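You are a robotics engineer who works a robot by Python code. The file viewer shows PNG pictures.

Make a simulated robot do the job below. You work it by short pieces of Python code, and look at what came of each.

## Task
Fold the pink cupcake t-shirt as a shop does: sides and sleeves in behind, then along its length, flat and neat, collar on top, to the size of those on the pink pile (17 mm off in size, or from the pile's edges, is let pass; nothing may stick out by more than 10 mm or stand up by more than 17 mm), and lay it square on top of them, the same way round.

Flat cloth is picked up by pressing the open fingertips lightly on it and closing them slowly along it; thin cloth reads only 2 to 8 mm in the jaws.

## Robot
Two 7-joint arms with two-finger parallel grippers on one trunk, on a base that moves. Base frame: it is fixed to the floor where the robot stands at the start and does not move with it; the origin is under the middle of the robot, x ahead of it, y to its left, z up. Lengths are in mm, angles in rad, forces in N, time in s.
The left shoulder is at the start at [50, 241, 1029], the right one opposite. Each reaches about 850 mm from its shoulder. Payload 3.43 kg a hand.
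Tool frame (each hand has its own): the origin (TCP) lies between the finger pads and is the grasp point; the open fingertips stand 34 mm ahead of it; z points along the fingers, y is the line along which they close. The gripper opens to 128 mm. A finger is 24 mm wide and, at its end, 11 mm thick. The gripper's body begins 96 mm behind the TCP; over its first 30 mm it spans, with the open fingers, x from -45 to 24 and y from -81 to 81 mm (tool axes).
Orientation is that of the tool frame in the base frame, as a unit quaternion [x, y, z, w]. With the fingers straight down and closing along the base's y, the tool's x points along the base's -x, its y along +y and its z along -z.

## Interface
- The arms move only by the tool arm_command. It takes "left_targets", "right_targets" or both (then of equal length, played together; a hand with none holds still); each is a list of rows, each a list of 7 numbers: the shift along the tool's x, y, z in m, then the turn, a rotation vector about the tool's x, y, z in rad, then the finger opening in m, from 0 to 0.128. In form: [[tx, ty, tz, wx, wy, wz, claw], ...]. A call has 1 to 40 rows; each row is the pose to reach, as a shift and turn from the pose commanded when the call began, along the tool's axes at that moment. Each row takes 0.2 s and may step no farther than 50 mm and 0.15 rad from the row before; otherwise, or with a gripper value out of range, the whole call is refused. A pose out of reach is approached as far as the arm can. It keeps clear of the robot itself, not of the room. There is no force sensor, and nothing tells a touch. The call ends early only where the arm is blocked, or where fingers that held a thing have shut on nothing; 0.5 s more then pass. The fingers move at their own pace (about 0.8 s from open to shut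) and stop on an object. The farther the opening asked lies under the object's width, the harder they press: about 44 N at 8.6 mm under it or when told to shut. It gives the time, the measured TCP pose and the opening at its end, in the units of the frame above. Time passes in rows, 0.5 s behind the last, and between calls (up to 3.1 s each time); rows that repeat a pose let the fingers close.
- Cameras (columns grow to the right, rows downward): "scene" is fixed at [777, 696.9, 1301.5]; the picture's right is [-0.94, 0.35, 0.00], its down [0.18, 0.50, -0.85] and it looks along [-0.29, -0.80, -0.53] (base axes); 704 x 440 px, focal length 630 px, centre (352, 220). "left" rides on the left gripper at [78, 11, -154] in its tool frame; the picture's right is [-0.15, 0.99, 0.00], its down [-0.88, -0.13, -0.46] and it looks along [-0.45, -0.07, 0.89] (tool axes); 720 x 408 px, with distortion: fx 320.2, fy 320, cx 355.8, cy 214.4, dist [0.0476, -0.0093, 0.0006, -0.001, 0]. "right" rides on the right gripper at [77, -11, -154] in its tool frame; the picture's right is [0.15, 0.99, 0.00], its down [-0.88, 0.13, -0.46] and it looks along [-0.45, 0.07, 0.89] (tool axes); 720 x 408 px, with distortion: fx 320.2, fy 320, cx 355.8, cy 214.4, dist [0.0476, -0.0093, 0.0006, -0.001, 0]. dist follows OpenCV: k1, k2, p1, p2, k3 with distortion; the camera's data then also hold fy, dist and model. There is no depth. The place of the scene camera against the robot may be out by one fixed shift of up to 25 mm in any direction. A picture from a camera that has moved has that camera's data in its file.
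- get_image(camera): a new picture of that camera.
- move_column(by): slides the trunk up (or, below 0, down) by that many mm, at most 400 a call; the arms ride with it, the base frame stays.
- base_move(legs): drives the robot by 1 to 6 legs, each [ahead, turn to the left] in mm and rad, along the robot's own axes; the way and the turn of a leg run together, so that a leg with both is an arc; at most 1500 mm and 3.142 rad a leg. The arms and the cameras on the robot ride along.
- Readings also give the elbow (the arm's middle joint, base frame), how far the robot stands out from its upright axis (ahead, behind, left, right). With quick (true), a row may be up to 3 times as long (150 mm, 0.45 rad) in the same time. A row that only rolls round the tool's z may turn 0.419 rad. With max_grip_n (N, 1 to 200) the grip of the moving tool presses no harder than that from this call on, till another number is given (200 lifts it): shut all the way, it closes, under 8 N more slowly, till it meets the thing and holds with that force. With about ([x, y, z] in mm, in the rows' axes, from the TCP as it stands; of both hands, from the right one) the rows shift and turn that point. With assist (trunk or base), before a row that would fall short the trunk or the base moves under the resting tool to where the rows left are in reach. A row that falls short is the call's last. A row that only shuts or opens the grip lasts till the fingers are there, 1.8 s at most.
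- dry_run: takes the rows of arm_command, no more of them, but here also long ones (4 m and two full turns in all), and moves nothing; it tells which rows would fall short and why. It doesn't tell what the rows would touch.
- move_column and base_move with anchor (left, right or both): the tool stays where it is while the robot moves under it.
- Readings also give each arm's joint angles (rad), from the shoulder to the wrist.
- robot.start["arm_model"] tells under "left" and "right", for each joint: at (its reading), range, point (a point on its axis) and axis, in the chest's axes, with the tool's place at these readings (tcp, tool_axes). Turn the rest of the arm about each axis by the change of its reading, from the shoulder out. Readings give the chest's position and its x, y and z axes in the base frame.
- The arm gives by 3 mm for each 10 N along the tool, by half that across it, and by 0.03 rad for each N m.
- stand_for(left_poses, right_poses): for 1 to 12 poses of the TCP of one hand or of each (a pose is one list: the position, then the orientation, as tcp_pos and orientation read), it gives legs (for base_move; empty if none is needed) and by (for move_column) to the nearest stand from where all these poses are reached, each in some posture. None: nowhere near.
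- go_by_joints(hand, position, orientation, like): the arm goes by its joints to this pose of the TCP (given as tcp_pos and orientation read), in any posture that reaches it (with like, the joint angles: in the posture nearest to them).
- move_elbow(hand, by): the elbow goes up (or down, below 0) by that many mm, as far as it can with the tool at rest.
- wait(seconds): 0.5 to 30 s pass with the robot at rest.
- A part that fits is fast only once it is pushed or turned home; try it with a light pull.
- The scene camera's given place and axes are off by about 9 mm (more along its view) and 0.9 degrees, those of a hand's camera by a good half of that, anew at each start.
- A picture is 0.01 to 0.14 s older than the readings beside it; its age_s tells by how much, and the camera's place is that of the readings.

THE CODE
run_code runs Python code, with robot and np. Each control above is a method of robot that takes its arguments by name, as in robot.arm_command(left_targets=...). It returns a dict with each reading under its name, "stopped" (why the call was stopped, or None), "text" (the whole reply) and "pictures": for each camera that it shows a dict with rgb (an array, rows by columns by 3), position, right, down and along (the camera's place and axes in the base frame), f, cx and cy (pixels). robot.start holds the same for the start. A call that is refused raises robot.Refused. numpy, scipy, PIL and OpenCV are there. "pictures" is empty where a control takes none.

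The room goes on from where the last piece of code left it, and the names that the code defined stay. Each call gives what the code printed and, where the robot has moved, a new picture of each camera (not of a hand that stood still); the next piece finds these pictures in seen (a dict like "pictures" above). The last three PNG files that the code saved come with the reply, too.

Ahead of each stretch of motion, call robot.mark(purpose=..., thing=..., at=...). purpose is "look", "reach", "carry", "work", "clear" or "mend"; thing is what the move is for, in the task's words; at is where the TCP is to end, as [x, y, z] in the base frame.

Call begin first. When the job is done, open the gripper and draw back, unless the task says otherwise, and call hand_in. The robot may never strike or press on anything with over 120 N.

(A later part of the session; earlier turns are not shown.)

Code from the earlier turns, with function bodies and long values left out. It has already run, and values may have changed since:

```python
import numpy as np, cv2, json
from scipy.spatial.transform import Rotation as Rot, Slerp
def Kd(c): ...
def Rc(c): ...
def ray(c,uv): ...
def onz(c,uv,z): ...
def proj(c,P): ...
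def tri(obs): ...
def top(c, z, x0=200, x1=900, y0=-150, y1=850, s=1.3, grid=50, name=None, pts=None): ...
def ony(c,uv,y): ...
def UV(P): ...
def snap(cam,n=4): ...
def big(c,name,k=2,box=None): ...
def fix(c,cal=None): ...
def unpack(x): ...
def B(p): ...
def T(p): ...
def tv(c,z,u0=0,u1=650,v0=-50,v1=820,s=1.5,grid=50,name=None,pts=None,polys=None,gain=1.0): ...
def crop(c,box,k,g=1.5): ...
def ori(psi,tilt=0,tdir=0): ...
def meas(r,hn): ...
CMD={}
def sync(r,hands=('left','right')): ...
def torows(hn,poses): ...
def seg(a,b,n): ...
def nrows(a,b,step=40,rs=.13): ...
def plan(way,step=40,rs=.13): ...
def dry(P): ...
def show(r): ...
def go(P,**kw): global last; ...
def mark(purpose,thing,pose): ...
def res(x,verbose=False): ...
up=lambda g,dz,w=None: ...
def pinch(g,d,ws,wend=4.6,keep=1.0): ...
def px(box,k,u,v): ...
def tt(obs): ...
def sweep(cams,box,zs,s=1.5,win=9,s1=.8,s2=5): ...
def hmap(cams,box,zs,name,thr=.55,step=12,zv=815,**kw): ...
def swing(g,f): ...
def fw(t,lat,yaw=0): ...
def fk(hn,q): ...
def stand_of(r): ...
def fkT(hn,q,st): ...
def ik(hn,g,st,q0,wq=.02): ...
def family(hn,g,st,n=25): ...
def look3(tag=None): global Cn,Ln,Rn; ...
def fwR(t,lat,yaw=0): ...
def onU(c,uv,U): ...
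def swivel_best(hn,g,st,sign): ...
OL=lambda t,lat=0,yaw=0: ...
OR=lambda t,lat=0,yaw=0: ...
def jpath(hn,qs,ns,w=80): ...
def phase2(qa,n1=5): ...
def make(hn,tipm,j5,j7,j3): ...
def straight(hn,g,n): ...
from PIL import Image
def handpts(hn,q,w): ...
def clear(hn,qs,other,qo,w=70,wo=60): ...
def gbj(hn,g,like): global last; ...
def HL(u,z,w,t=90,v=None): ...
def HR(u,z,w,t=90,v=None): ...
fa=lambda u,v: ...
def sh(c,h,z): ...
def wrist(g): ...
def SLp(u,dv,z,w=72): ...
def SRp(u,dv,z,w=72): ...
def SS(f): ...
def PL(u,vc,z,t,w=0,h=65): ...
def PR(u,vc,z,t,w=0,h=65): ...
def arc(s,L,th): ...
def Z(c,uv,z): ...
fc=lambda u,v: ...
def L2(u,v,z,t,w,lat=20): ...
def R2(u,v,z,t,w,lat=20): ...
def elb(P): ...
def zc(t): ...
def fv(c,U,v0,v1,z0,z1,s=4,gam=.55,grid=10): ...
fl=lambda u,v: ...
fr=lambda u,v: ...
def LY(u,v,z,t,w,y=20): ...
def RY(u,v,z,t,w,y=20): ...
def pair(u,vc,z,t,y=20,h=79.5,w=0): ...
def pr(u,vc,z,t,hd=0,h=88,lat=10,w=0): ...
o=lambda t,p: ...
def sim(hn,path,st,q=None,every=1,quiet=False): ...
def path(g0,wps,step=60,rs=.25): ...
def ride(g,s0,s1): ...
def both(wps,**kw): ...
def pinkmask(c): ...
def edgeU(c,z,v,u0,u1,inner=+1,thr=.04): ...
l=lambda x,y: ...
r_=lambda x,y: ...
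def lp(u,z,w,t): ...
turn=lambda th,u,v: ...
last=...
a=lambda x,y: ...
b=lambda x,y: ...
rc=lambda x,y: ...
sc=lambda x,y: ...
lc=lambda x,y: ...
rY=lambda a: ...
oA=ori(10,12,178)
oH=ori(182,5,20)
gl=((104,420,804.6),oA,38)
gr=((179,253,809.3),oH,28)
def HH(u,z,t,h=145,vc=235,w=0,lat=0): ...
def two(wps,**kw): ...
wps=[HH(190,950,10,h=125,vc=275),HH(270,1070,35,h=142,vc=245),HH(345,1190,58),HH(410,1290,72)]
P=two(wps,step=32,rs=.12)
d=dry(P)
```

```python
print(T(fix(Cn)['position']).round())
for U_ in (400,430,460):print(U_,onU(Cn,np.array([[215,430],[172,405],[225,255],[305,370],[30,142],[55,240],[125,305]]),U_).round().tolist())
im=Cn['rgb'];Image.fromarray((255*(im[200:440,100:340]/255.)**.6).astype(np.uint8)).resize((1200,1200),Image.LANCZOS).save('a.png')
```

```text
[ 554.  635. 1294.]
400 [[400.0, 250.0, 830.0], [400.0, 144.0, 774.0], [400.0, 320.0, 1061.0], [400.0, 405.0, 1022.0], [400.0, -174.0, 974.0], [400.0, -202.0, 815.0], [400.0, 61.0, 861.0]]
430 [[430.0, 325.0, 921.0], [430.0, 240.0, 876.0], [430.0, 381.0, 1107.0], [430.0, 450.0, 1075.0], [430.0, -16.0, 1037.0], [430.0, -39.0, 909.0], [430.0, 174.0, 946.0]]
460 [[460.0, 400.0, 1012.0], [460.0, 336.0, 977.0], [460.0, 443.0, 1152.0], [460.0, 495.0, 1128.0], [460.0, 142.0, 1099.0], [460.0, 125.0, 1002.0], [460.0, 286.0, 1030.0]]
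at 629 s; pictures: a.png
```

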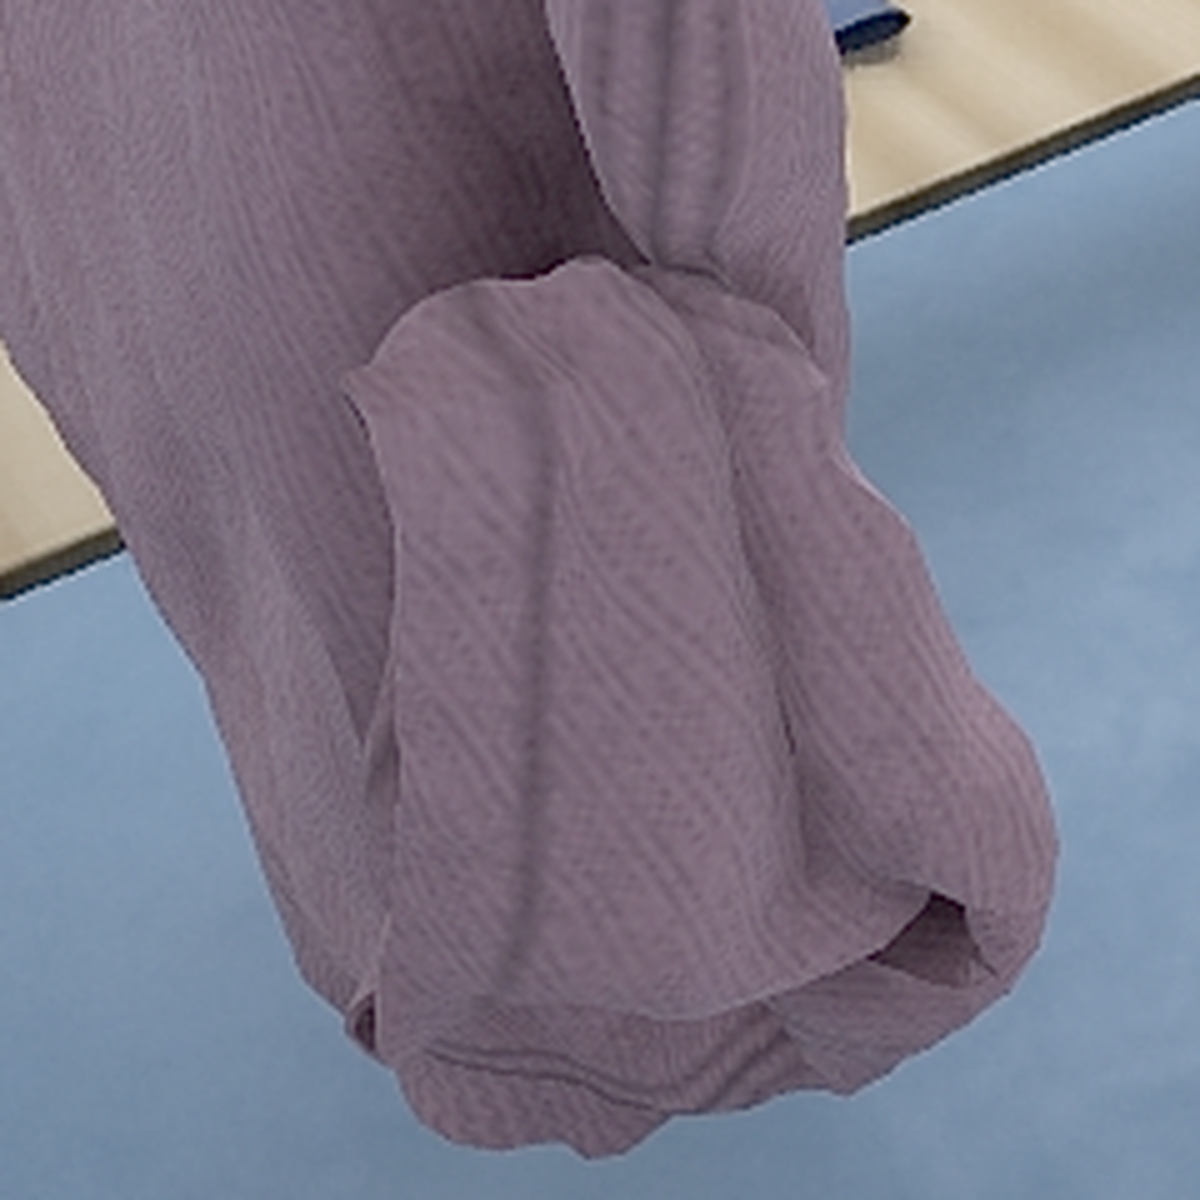

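```python
wps=[HH(475,1275,76,h=139),HH(515,1230,78,h=139),HH(470,1170,68,h=139),HH(380,1080,52,h=139),HH(270,980,30,h=139),HH(150,885,8,h=139),HH(75,835,-8,h=139),HH(42,818,-12,h=139)]
P=two(wps,step=[35,30,28,30,30,30,28,20],rs=.12)
d=dry(P);print(len(P['left']));elb(P)
if 'every row' in d['text']:
    mark('mend','pink cupcake t-shirt',wps[-1][0]);go(P);look3();big(Ln,'a.png',2);big(Cn,'b.png',2);big(Rn,'c.png',2)
```

```text
every row is in reach
27
[(593, 494), (583, 507), (584, 506), (583, 506), (583, 508), (591, 496), (598, 485), (605, 474), (613, 459), (621, 444), (627, 430), (633, 417), (637, 408), (640, 399), (644, 390), (646, 382), (649, 374), (652, 365), (655, 355), (658, 346), (660, 337), (663, 328), (664, 323), (665, 318), (666, 314), (668, 305), (669, 296)]
left tip [ 41.3 373.6 818. ] err [-0.7 -0.4  0. ] rot err [-0.001 -0.002  0.001] w 2.7 elbow [  43.  669. 1073.] q [1.744, 0.806, -1.571, 2.265, 1.95, -1.614, -1.679]
right tip [ 41.6  96.6 818.5] err [-0.4  0.6  0.5] rot err [ 0.002 -0.005 -0.003] w 2.9 elbow [  61. -201. 1120.] q [1.93, 0.672, -1.761, 2.231, 2.023, -1.442, 1.494]
stopped None t 635.3 chest [-230.  217. 1033.] [410.0, 280.0, 510.0, 480.0]
at 635 s; pictures: scene, right, left, a.png, b.png, c.png
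```

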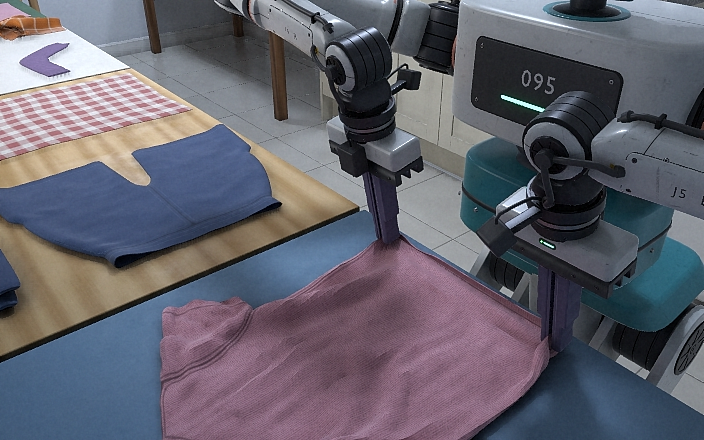

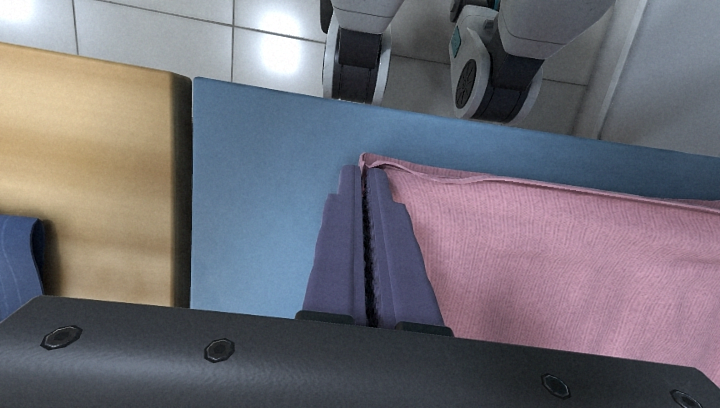

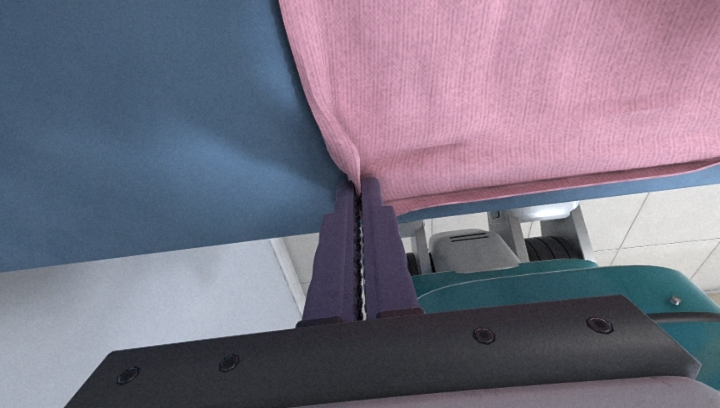

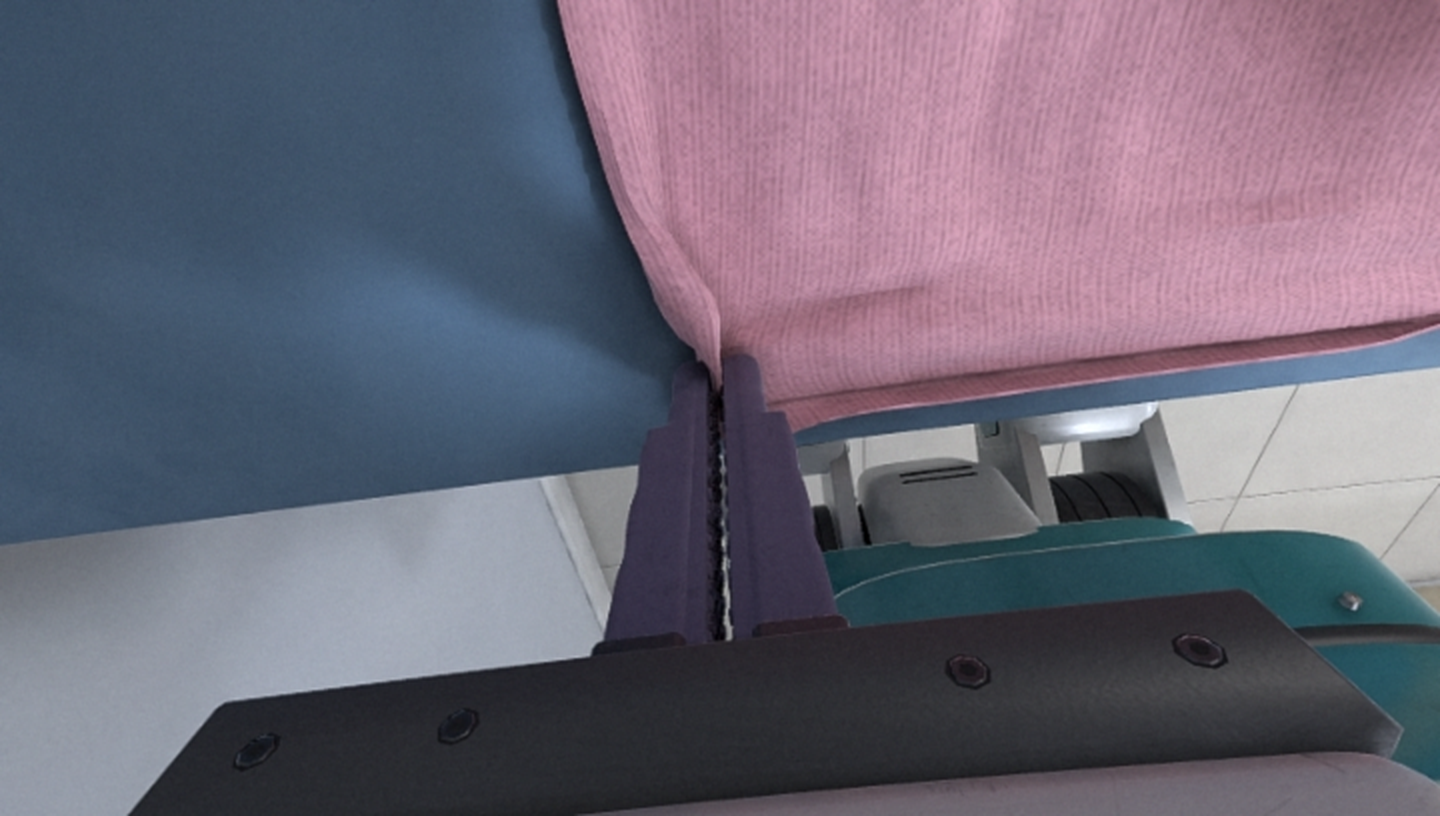

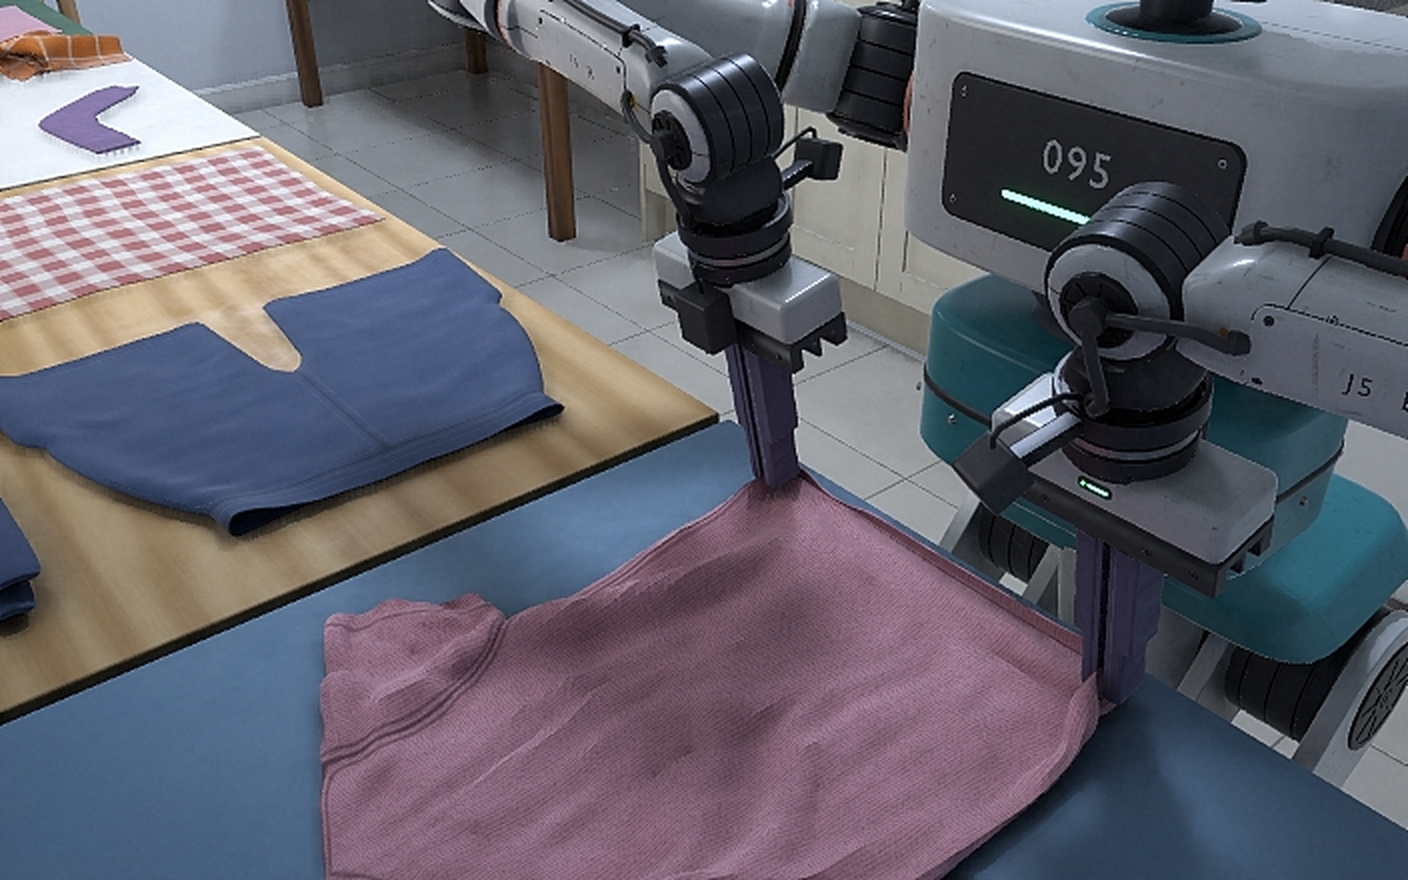

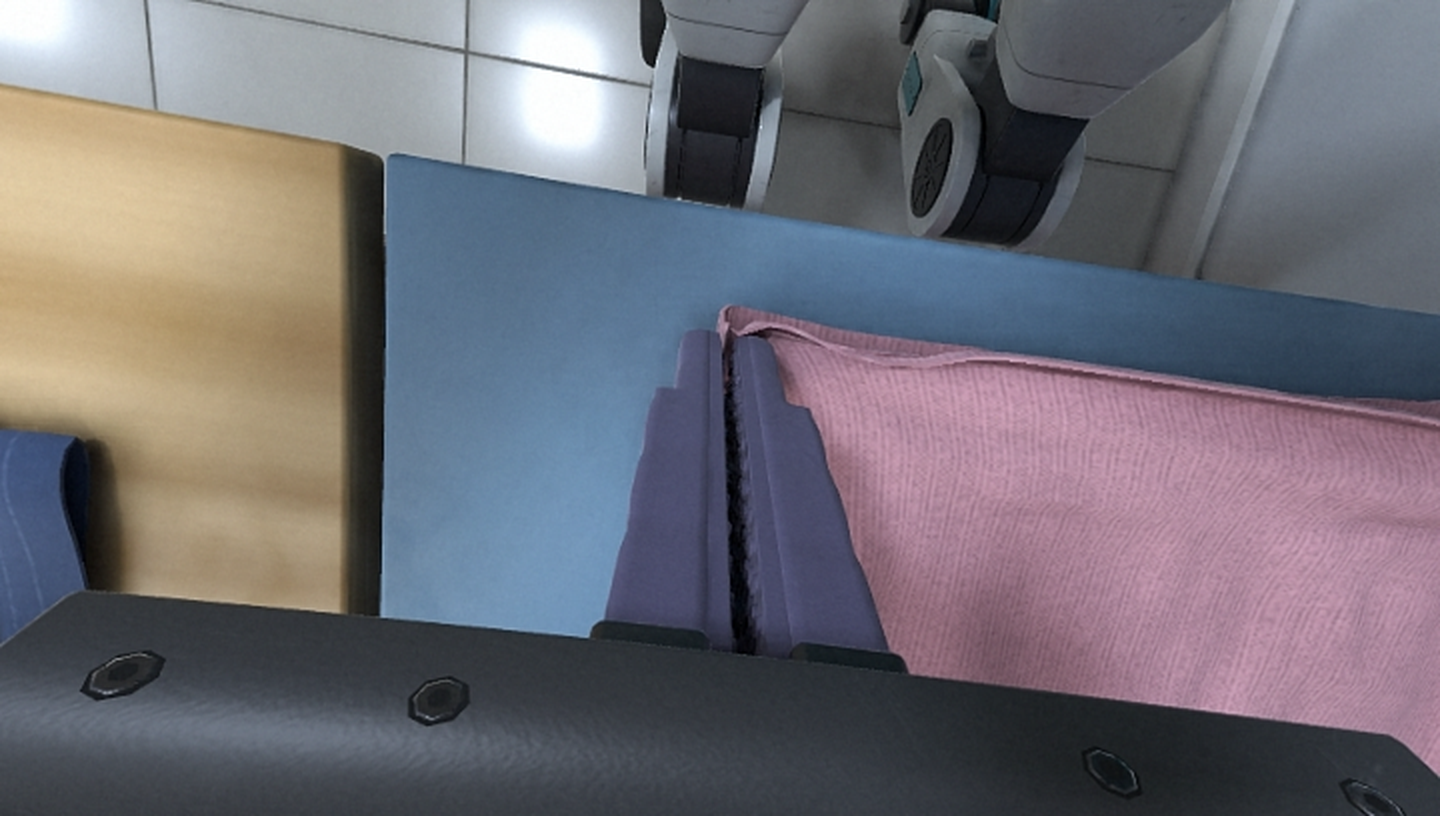

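```python
oA=CMD['left'][1];oH=CMD['right'][1]
wl=[((41,372,810),oA,0),((41,376,809),oA,24),((41,388,809),oA,34),((55,392,860),oA,34),((170,385,930),ori(10,2,180),34),((290,385,955),ori(15,8,0),34)]
wr=[((42,98,813),oH,0)]*6
P=plan({'left':wl,'right':wr},step=[15,15,10,30,42,42],rs=.13)
d=dry(P);print(len(P['left']));elb(P)
if 'every row' in d['text']:
    mark('mend','left sleeve of the pink cupcake t-shirt',wl[-1]);go(P);look3();big(Ln,'a.png',2);big(Cn,'b.png',2);tv(Ln,806,0,520,-20,520,s=2,name='c.png')
```

```text
every row is in reach
13
[(668, 295), (672, 293), (677, 292), (681, 290), (681, 301), (679, 314), (673, 336), (665, 358), (656, 381), (645, 404), (635, 429), (623, 454), (608, 479)]
left tip [289.6 384.6 955.2] err [-0.4 -0.4  0.2] rot err [ 0.003  0.009 -0.004] w 34.2 elbow [  73.  607. 1134.] q [1.944, 0.557, -1.513, 1.461, 1.756, -1.777, -1.958]
right tip [ 42.2  97.9 812.7] err [ 0.2 -0.1 -0.3] rot err [ 0.    -0.006 -0.001] w 2.7 elbow [  63. -199. 1117.] q [1.92, 0.663, -1.77, 2.229, 2.005, -1.433, 1.497]
stopped None t 638.4 chest [-230.  217. 1033.] [590.0, 280.0, 450.0, 480.0]
at 638 s; pictures: scene, right, left, a.png, b.png, c.png
```

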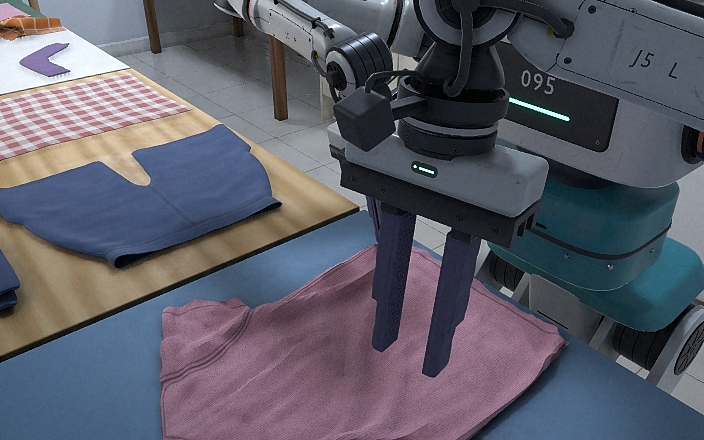

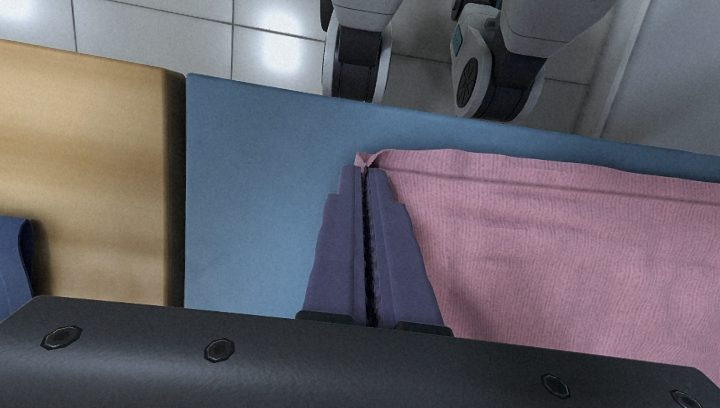

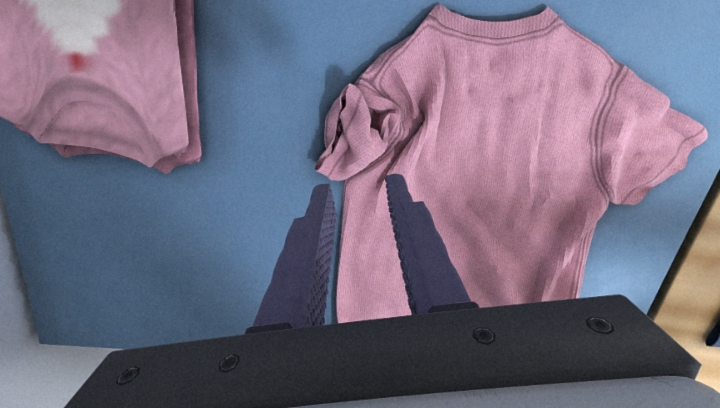

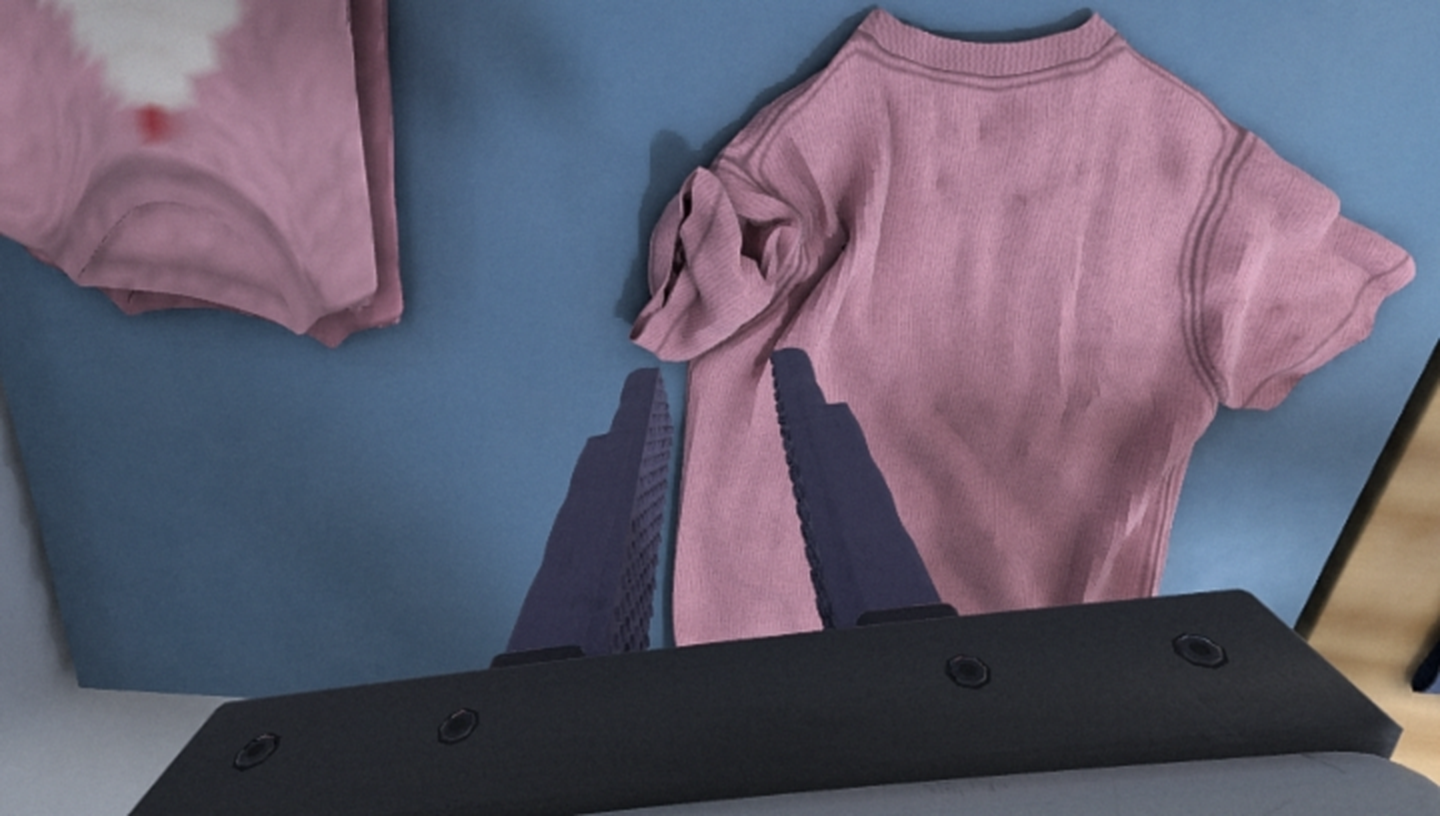

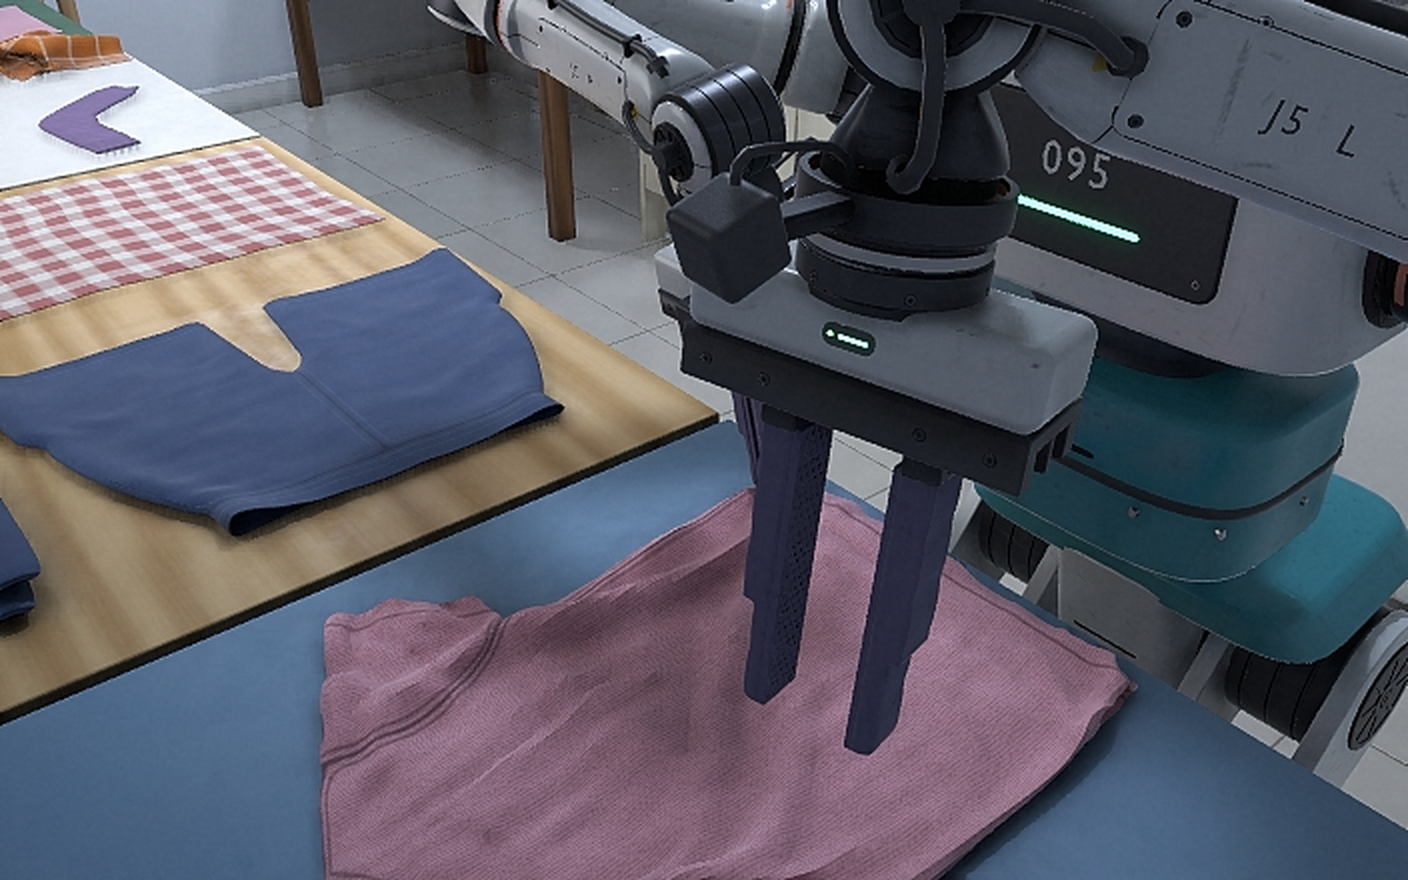

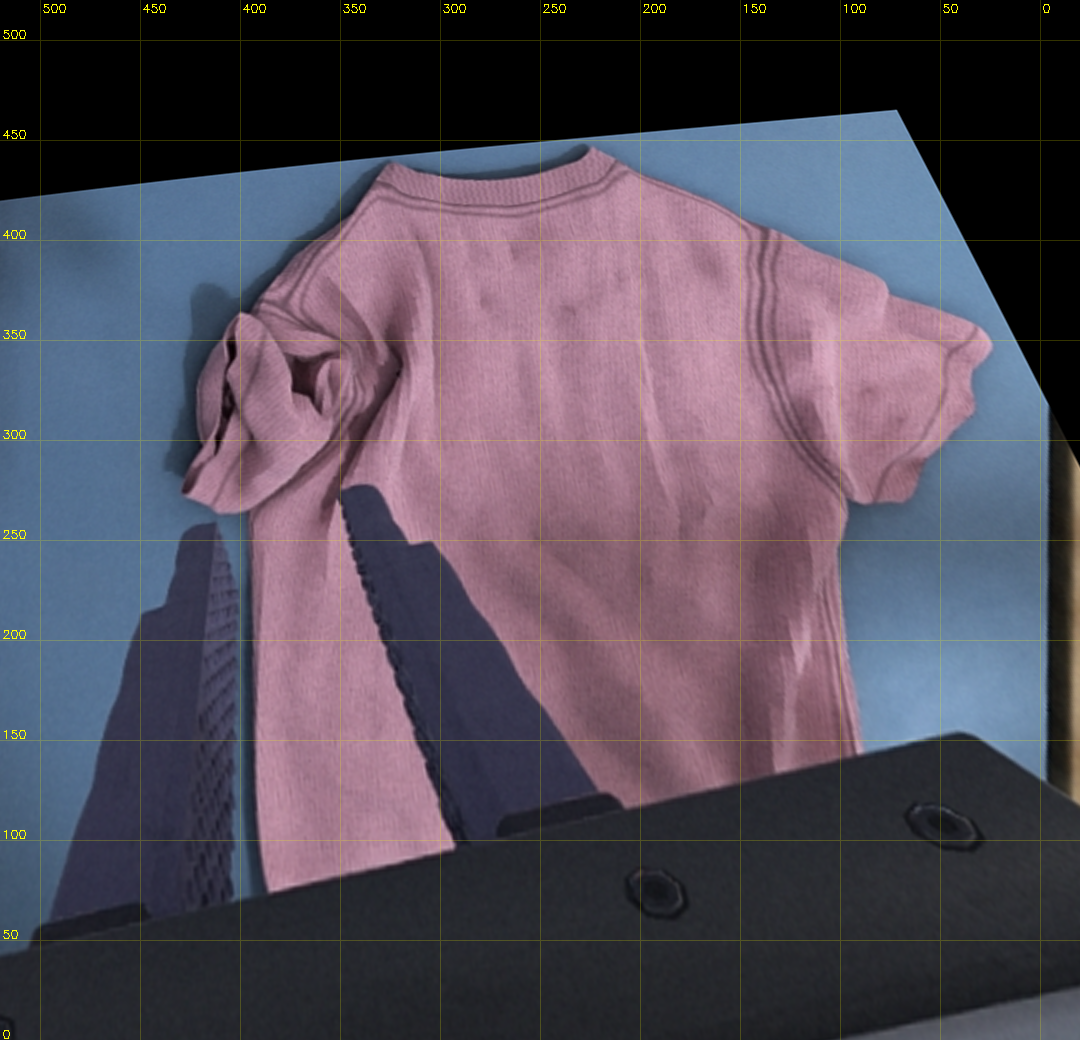

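```python
im=Ln['rgb'];Image.fromarray((255*(im[40:200,300:460]/255.)**.75).astype(np.uint8)).resize((1120,1120),Image.LANCZOS).save('a.png');L_a=Ln
```

```text
at 638 s; pictures: a.png
```

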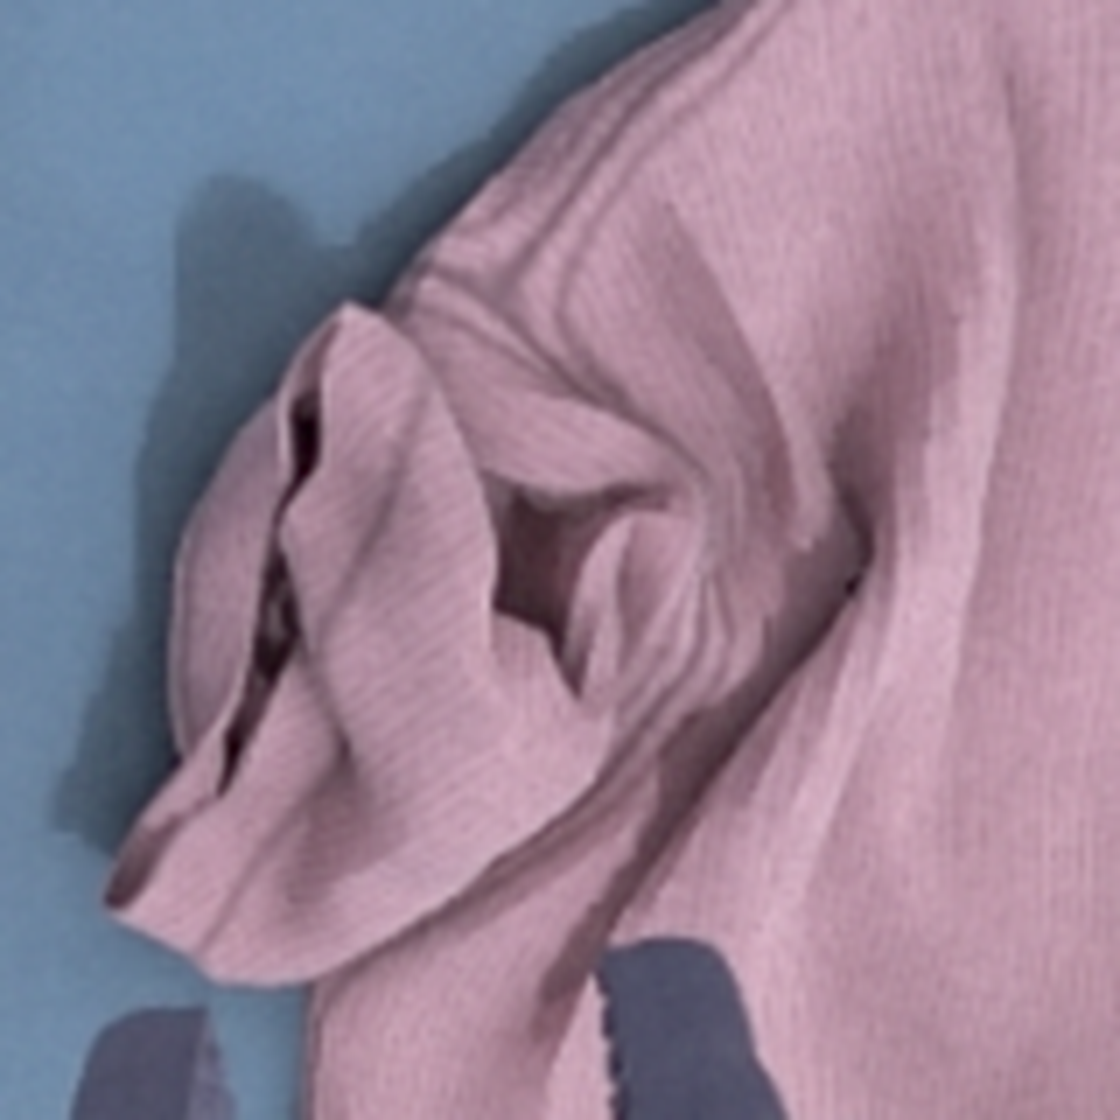

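```python
g=((335,418,885),ori(-8,12,-60),30)
P=plan({'left':[g]},step=30,rs=.13)
d=dry(P)
if 'every row' in d['text']:
    mark('mend','left sleeve of the pink cupcake t-shirt',g);go(P);look3();big(Ln,'a.png',4,(250,0,530,240))
```

```text
every row is in reach
left tip [334.9 418.2 884.9] err [-0.1  0.2 -0.1] rot err [-0.005  0.001 -0.004] w 31.1 elbow [  68.  637. 1082.] q [1.759, 0.672, -1.497, 1.342, 1.752, -1.592, -2.594]
right tip [ 42.2  97.9 812.7] err [ 0.2 -0.1 -0.3] rot err [ 0.003 -0.005 -0.001] w 2.7 elbow [  63. -199. 1117.] q [1.922, 0.665, -1.77, 2.229, 2.007, -1.433, 1.497]
stopped None t 639.7 chest [-230.  217. 1033.] [640.0, 280.0, 480.0, 480.0]
at 640 s; pictures: scene, left, a.png
```

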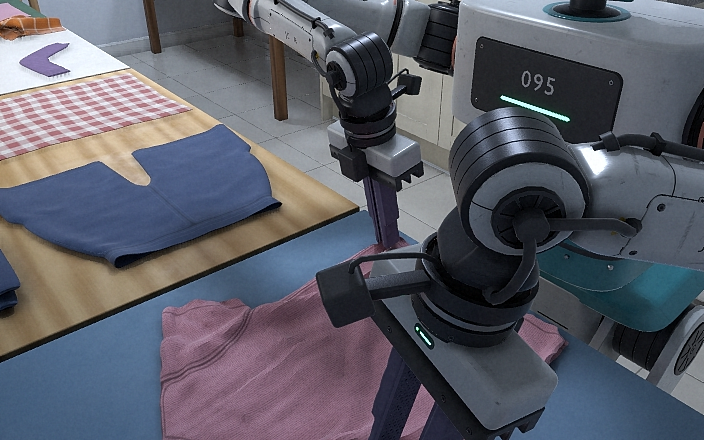

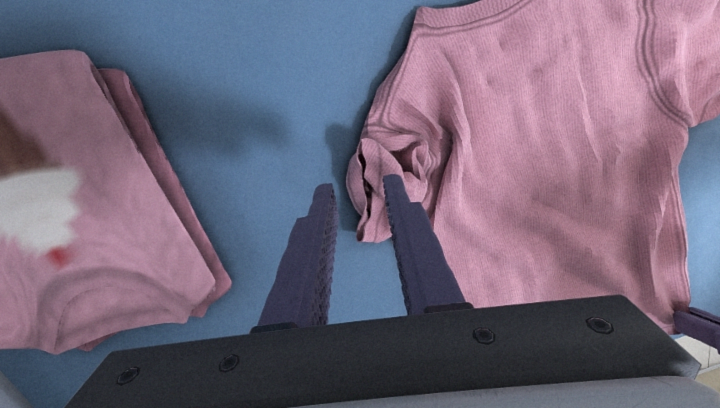

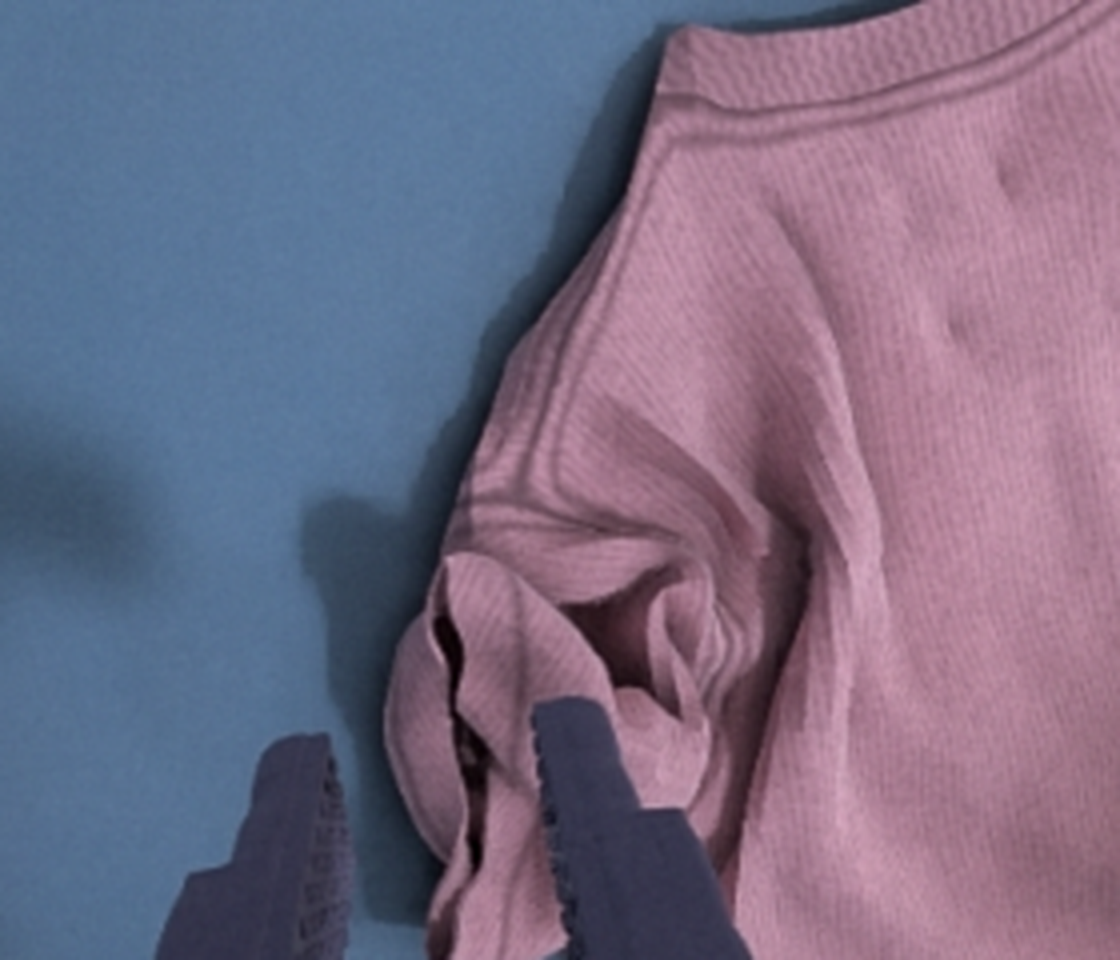

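```python
a_=lambda x,y:(300+x/7,40+y/7); b_=lambda x,y:(250+x/4,y/4)
print('upper',tt([(L_a,a_(347,305)),(Ln,b_(448,555))]))
print('kink',tt([(L_a,a_(283,530)),(Ln,b_(457,705))]))
print('lower',tt([(L_a,a_(105,905)),(Ln,(358,240))]))
print('shoulder',tt([(L_a,a_(500,300)),(Ln,b_(522,505))]))
print('ltip',tt([(L_a,(438,4)),(Ln,b_(688,25))]))
hmap([Ln,L_a],(250,440,290,450),np.arange(802,865,1.5),'a.png',zv=825,step=9)
```

```text
upper (array([362.6, 399. , 831. ]), [[0.3, -0.2], [-0.2, 0.4]])
kink (array([333.1, 405.3, 827.4]), [[-0.0, -0.0], [0.0, 0.0]])
lower (array([275.9, 427.2, 817.1]), [[0.4, -0.2], [-0.3, 0.3]])
shoulder (array([365.7, 378.7, 815.2]), [[-0.4, 0.3], [0.4, -0.5]])
ltip (array([436.8, 326.5, 815.7]), [[0.5, -0.7], [-0.3, 1.0]])
at 640 s; pictures: a.png
```

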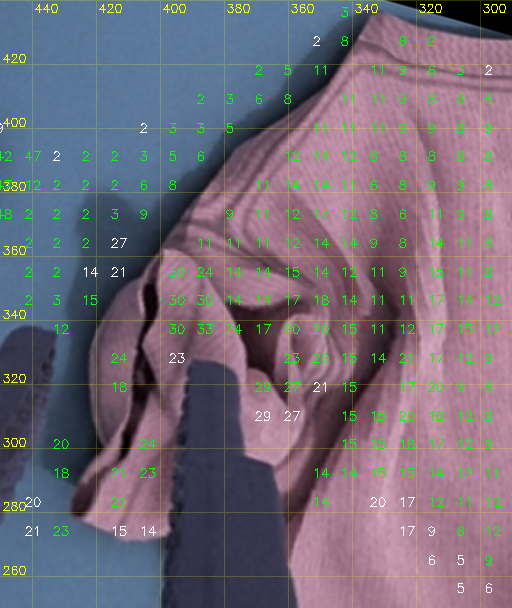

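```python
oA=ori(-5,10,-70)
g=((351,394,821.5),oA,34)
P=plan({'left':[((349,397,845),oA,34),g]},step=[25,12])
P['left']+=pinch(g,(0,1,0),[27,20,12,0,0],keep=0)
mark('mend','left sleeve of the pink cupcake t-shirt',g);go(P)
if last['left_width']>1.5:
    go(plan({'left':[((352,415,850),ori(-8,14,-75),0),((350,455,862),ori(-10,20,-80),0)]},step=12))
look3();big(Ln,'a.png',2);big(Cn,'b.png',2)
```

```text
left tip [351.1 394.2 821.1] err [ 0.1  0.2 -0.4] rot err [ 0.003 -0.004 -0.003] w 3.1 elbow [  89.  609. 1055.] q [1.651, 0.565, -1.527, 1.243, 1.693, -1.525, -2.552]
right tip [ 42.   98.2 812.9] err [ 0.   0.2 -0.1] rot err [ 0.    -0.006 -0.001] w 2.7 elbow [  63. -199. 1117.] q [1.922, 0.663, -1.768, 2.229, 2.009, -1.435, 1.497]
stopped None t 647.5 chest [-230.  217. 1033.] [670.0, 280.0, 450.0, 480.0]
left tip [349.4 455.5 862. ] err [-0.6  0.5 -0. ] rot err [-0.002  0.005  0.004] w 3.1 elbow [  59.  653. 1056.] q [1.653, 0.737, -1.433, 1.178, 1.838, -1.567, -2.845]
right tip [ 41.9  98.3 813. ] err [-0.1  0.3  0. ] rot err [ 0.003 -0.005 -0.001] w 2.7 elbow [  64. -198. 1120.] q [1.932, 0.661, -1.782, 2.229, 2.011, -1.422, 1.494]
stopped None t 649.5 chest [-230.  217. 1034.] [670.0, 280.0, 500.0, 480.0]
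at 650 s; pictures: scene, left, a.png, b.png
```

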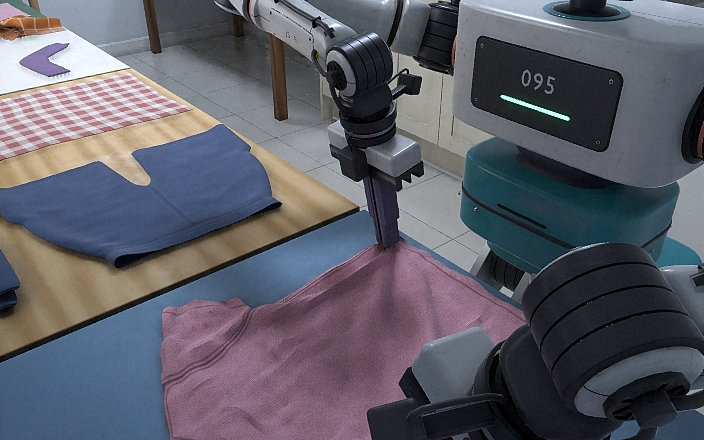

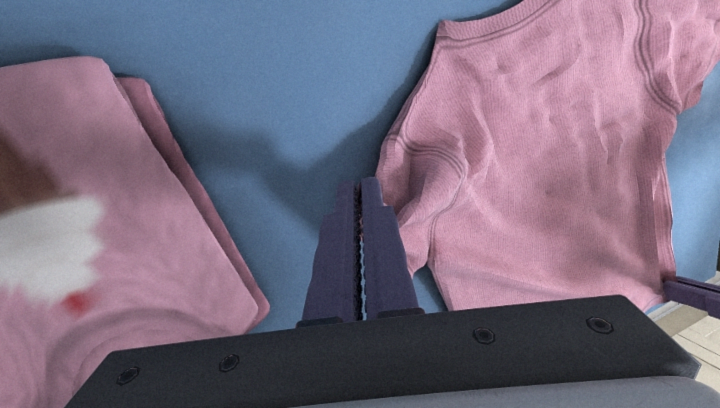

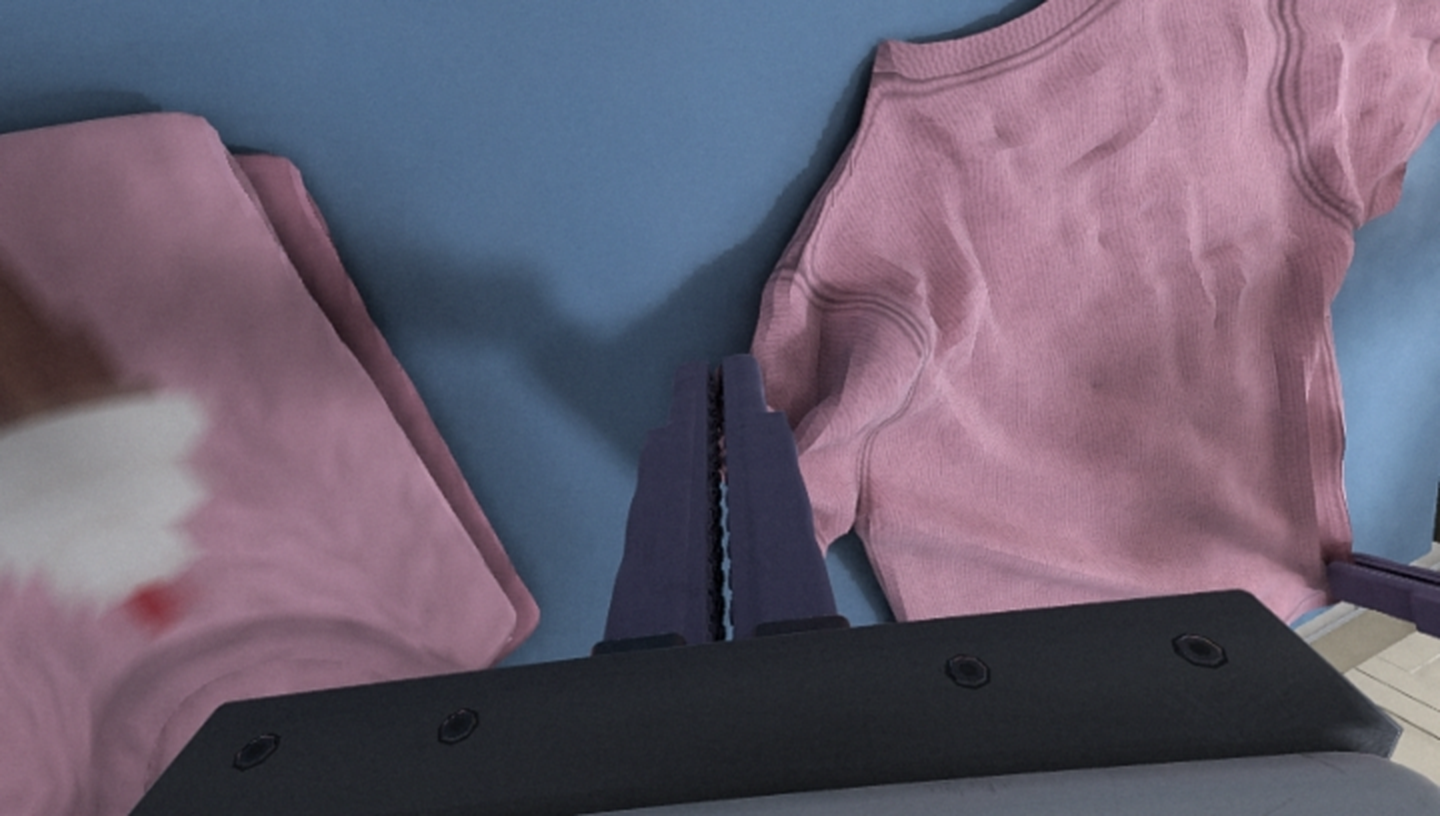

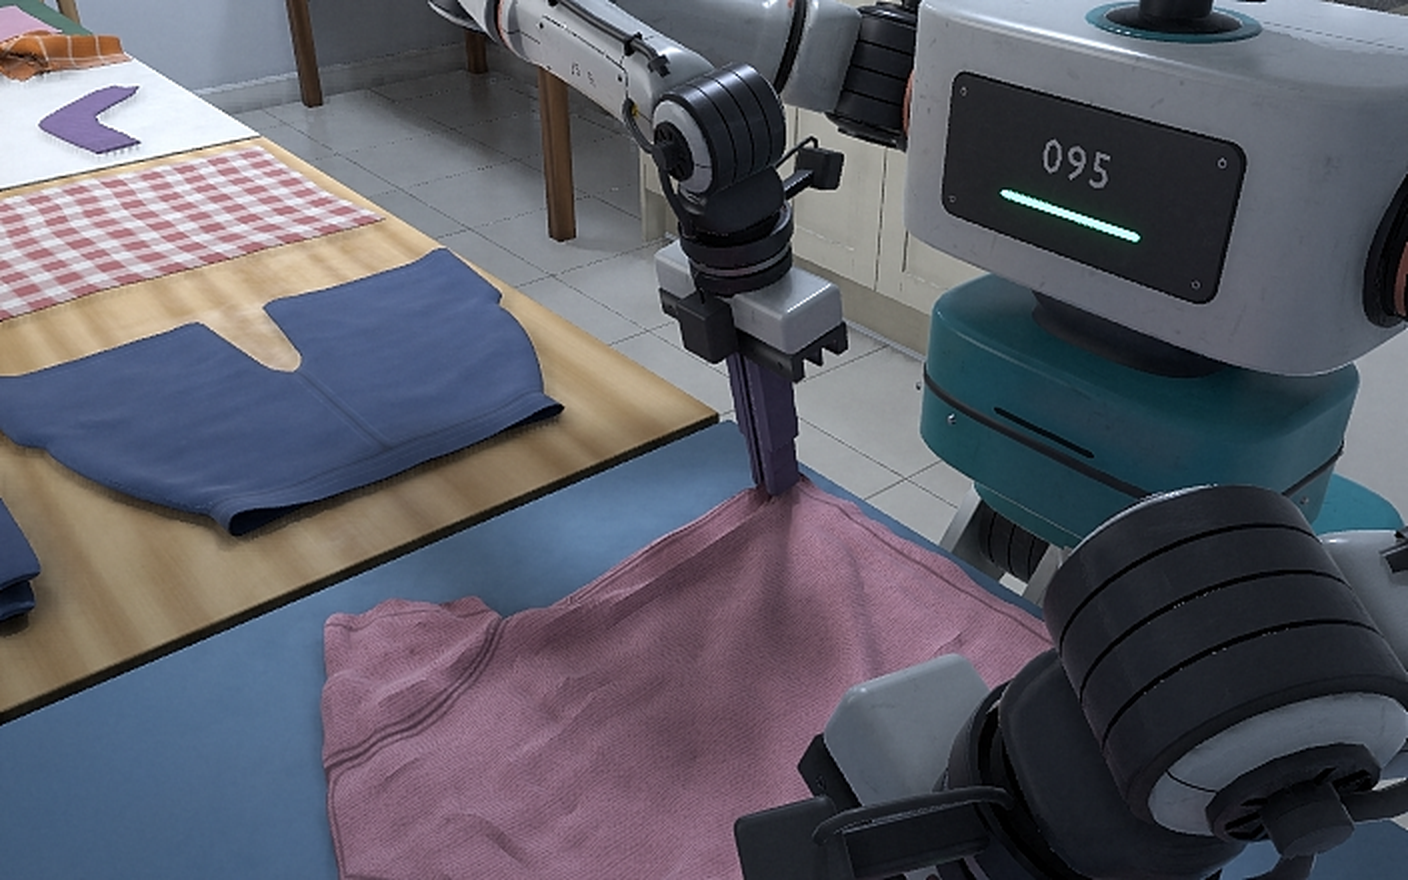

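```python
oH=CMD['right'][1]
wl=[((335,468,855),ori(-3,14,-80),0),((322,482,848),ori(3,10,-70),0),((316,490,843),ori(8,8,-60),0),((316,490,843),ori(8,8,-60),0),((316,490,843),ori(8,8,-60),0),((316,490,843),ori(8,8,-60),0)]
wr=[((42,99,809),oH,0),((42,95,808),oH,26),((42,86,808),oH,34),((50,95,860),oH,34),((55,250,890),ori(180,9,160),34),((48,385,865),ori(180,8,140),34)]
P=plan({'left':wl,'right':wr},step=[15,15,10,30,45,40],rs=.13)
d=dry(P);print(len(P['left']));elb(P)
if 'every row' in d['text']:
    mark('reach','left hem corner of the pink cupcake t-shirt',wr[-1]);go(P);look3();big(Ln,'a.png',2);big(Rn,'b.png',2);tv(Ln,808,100,520,50,560,s=2,name='c.png')
```

```text
every row is in reach
16
[(656, 523), (657, 517), (663, 508), (668, 499), (671, 494), (673, 489), (673, 489), (673, 489), (673, 489), (673, 489), (673, 489), (673, 489), (673, 489), (673, 489), (673, 489), (673, 489)]
left tip [315.4 489.7 843.4] err [-0.6 -0.3  0.4] rot err [ 0.001  0.001 -0.   ] w 2.9 elbow [  41.  673. 1067.] q [1.717, 0.822, -1.55, 1.421, 1.709, -1.588, -2.396]
right tip [ 47.4 385.2 864.7] err [-0.6  0.2 -0.3] rot err [-0.006  0.     0.004] w 33.7 elbow [  90.   65. 1161.] q [2.018, -0.22, -1.642, 1.496, 2.124, -1.353, 1.653]
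stopped None t 653.3 chest [-230.  217. 1034.] [630.0, 280.0, 520.0, 300.0]
at 653 s; pictures: scene, right, left, a.png, b.png, c.png
```

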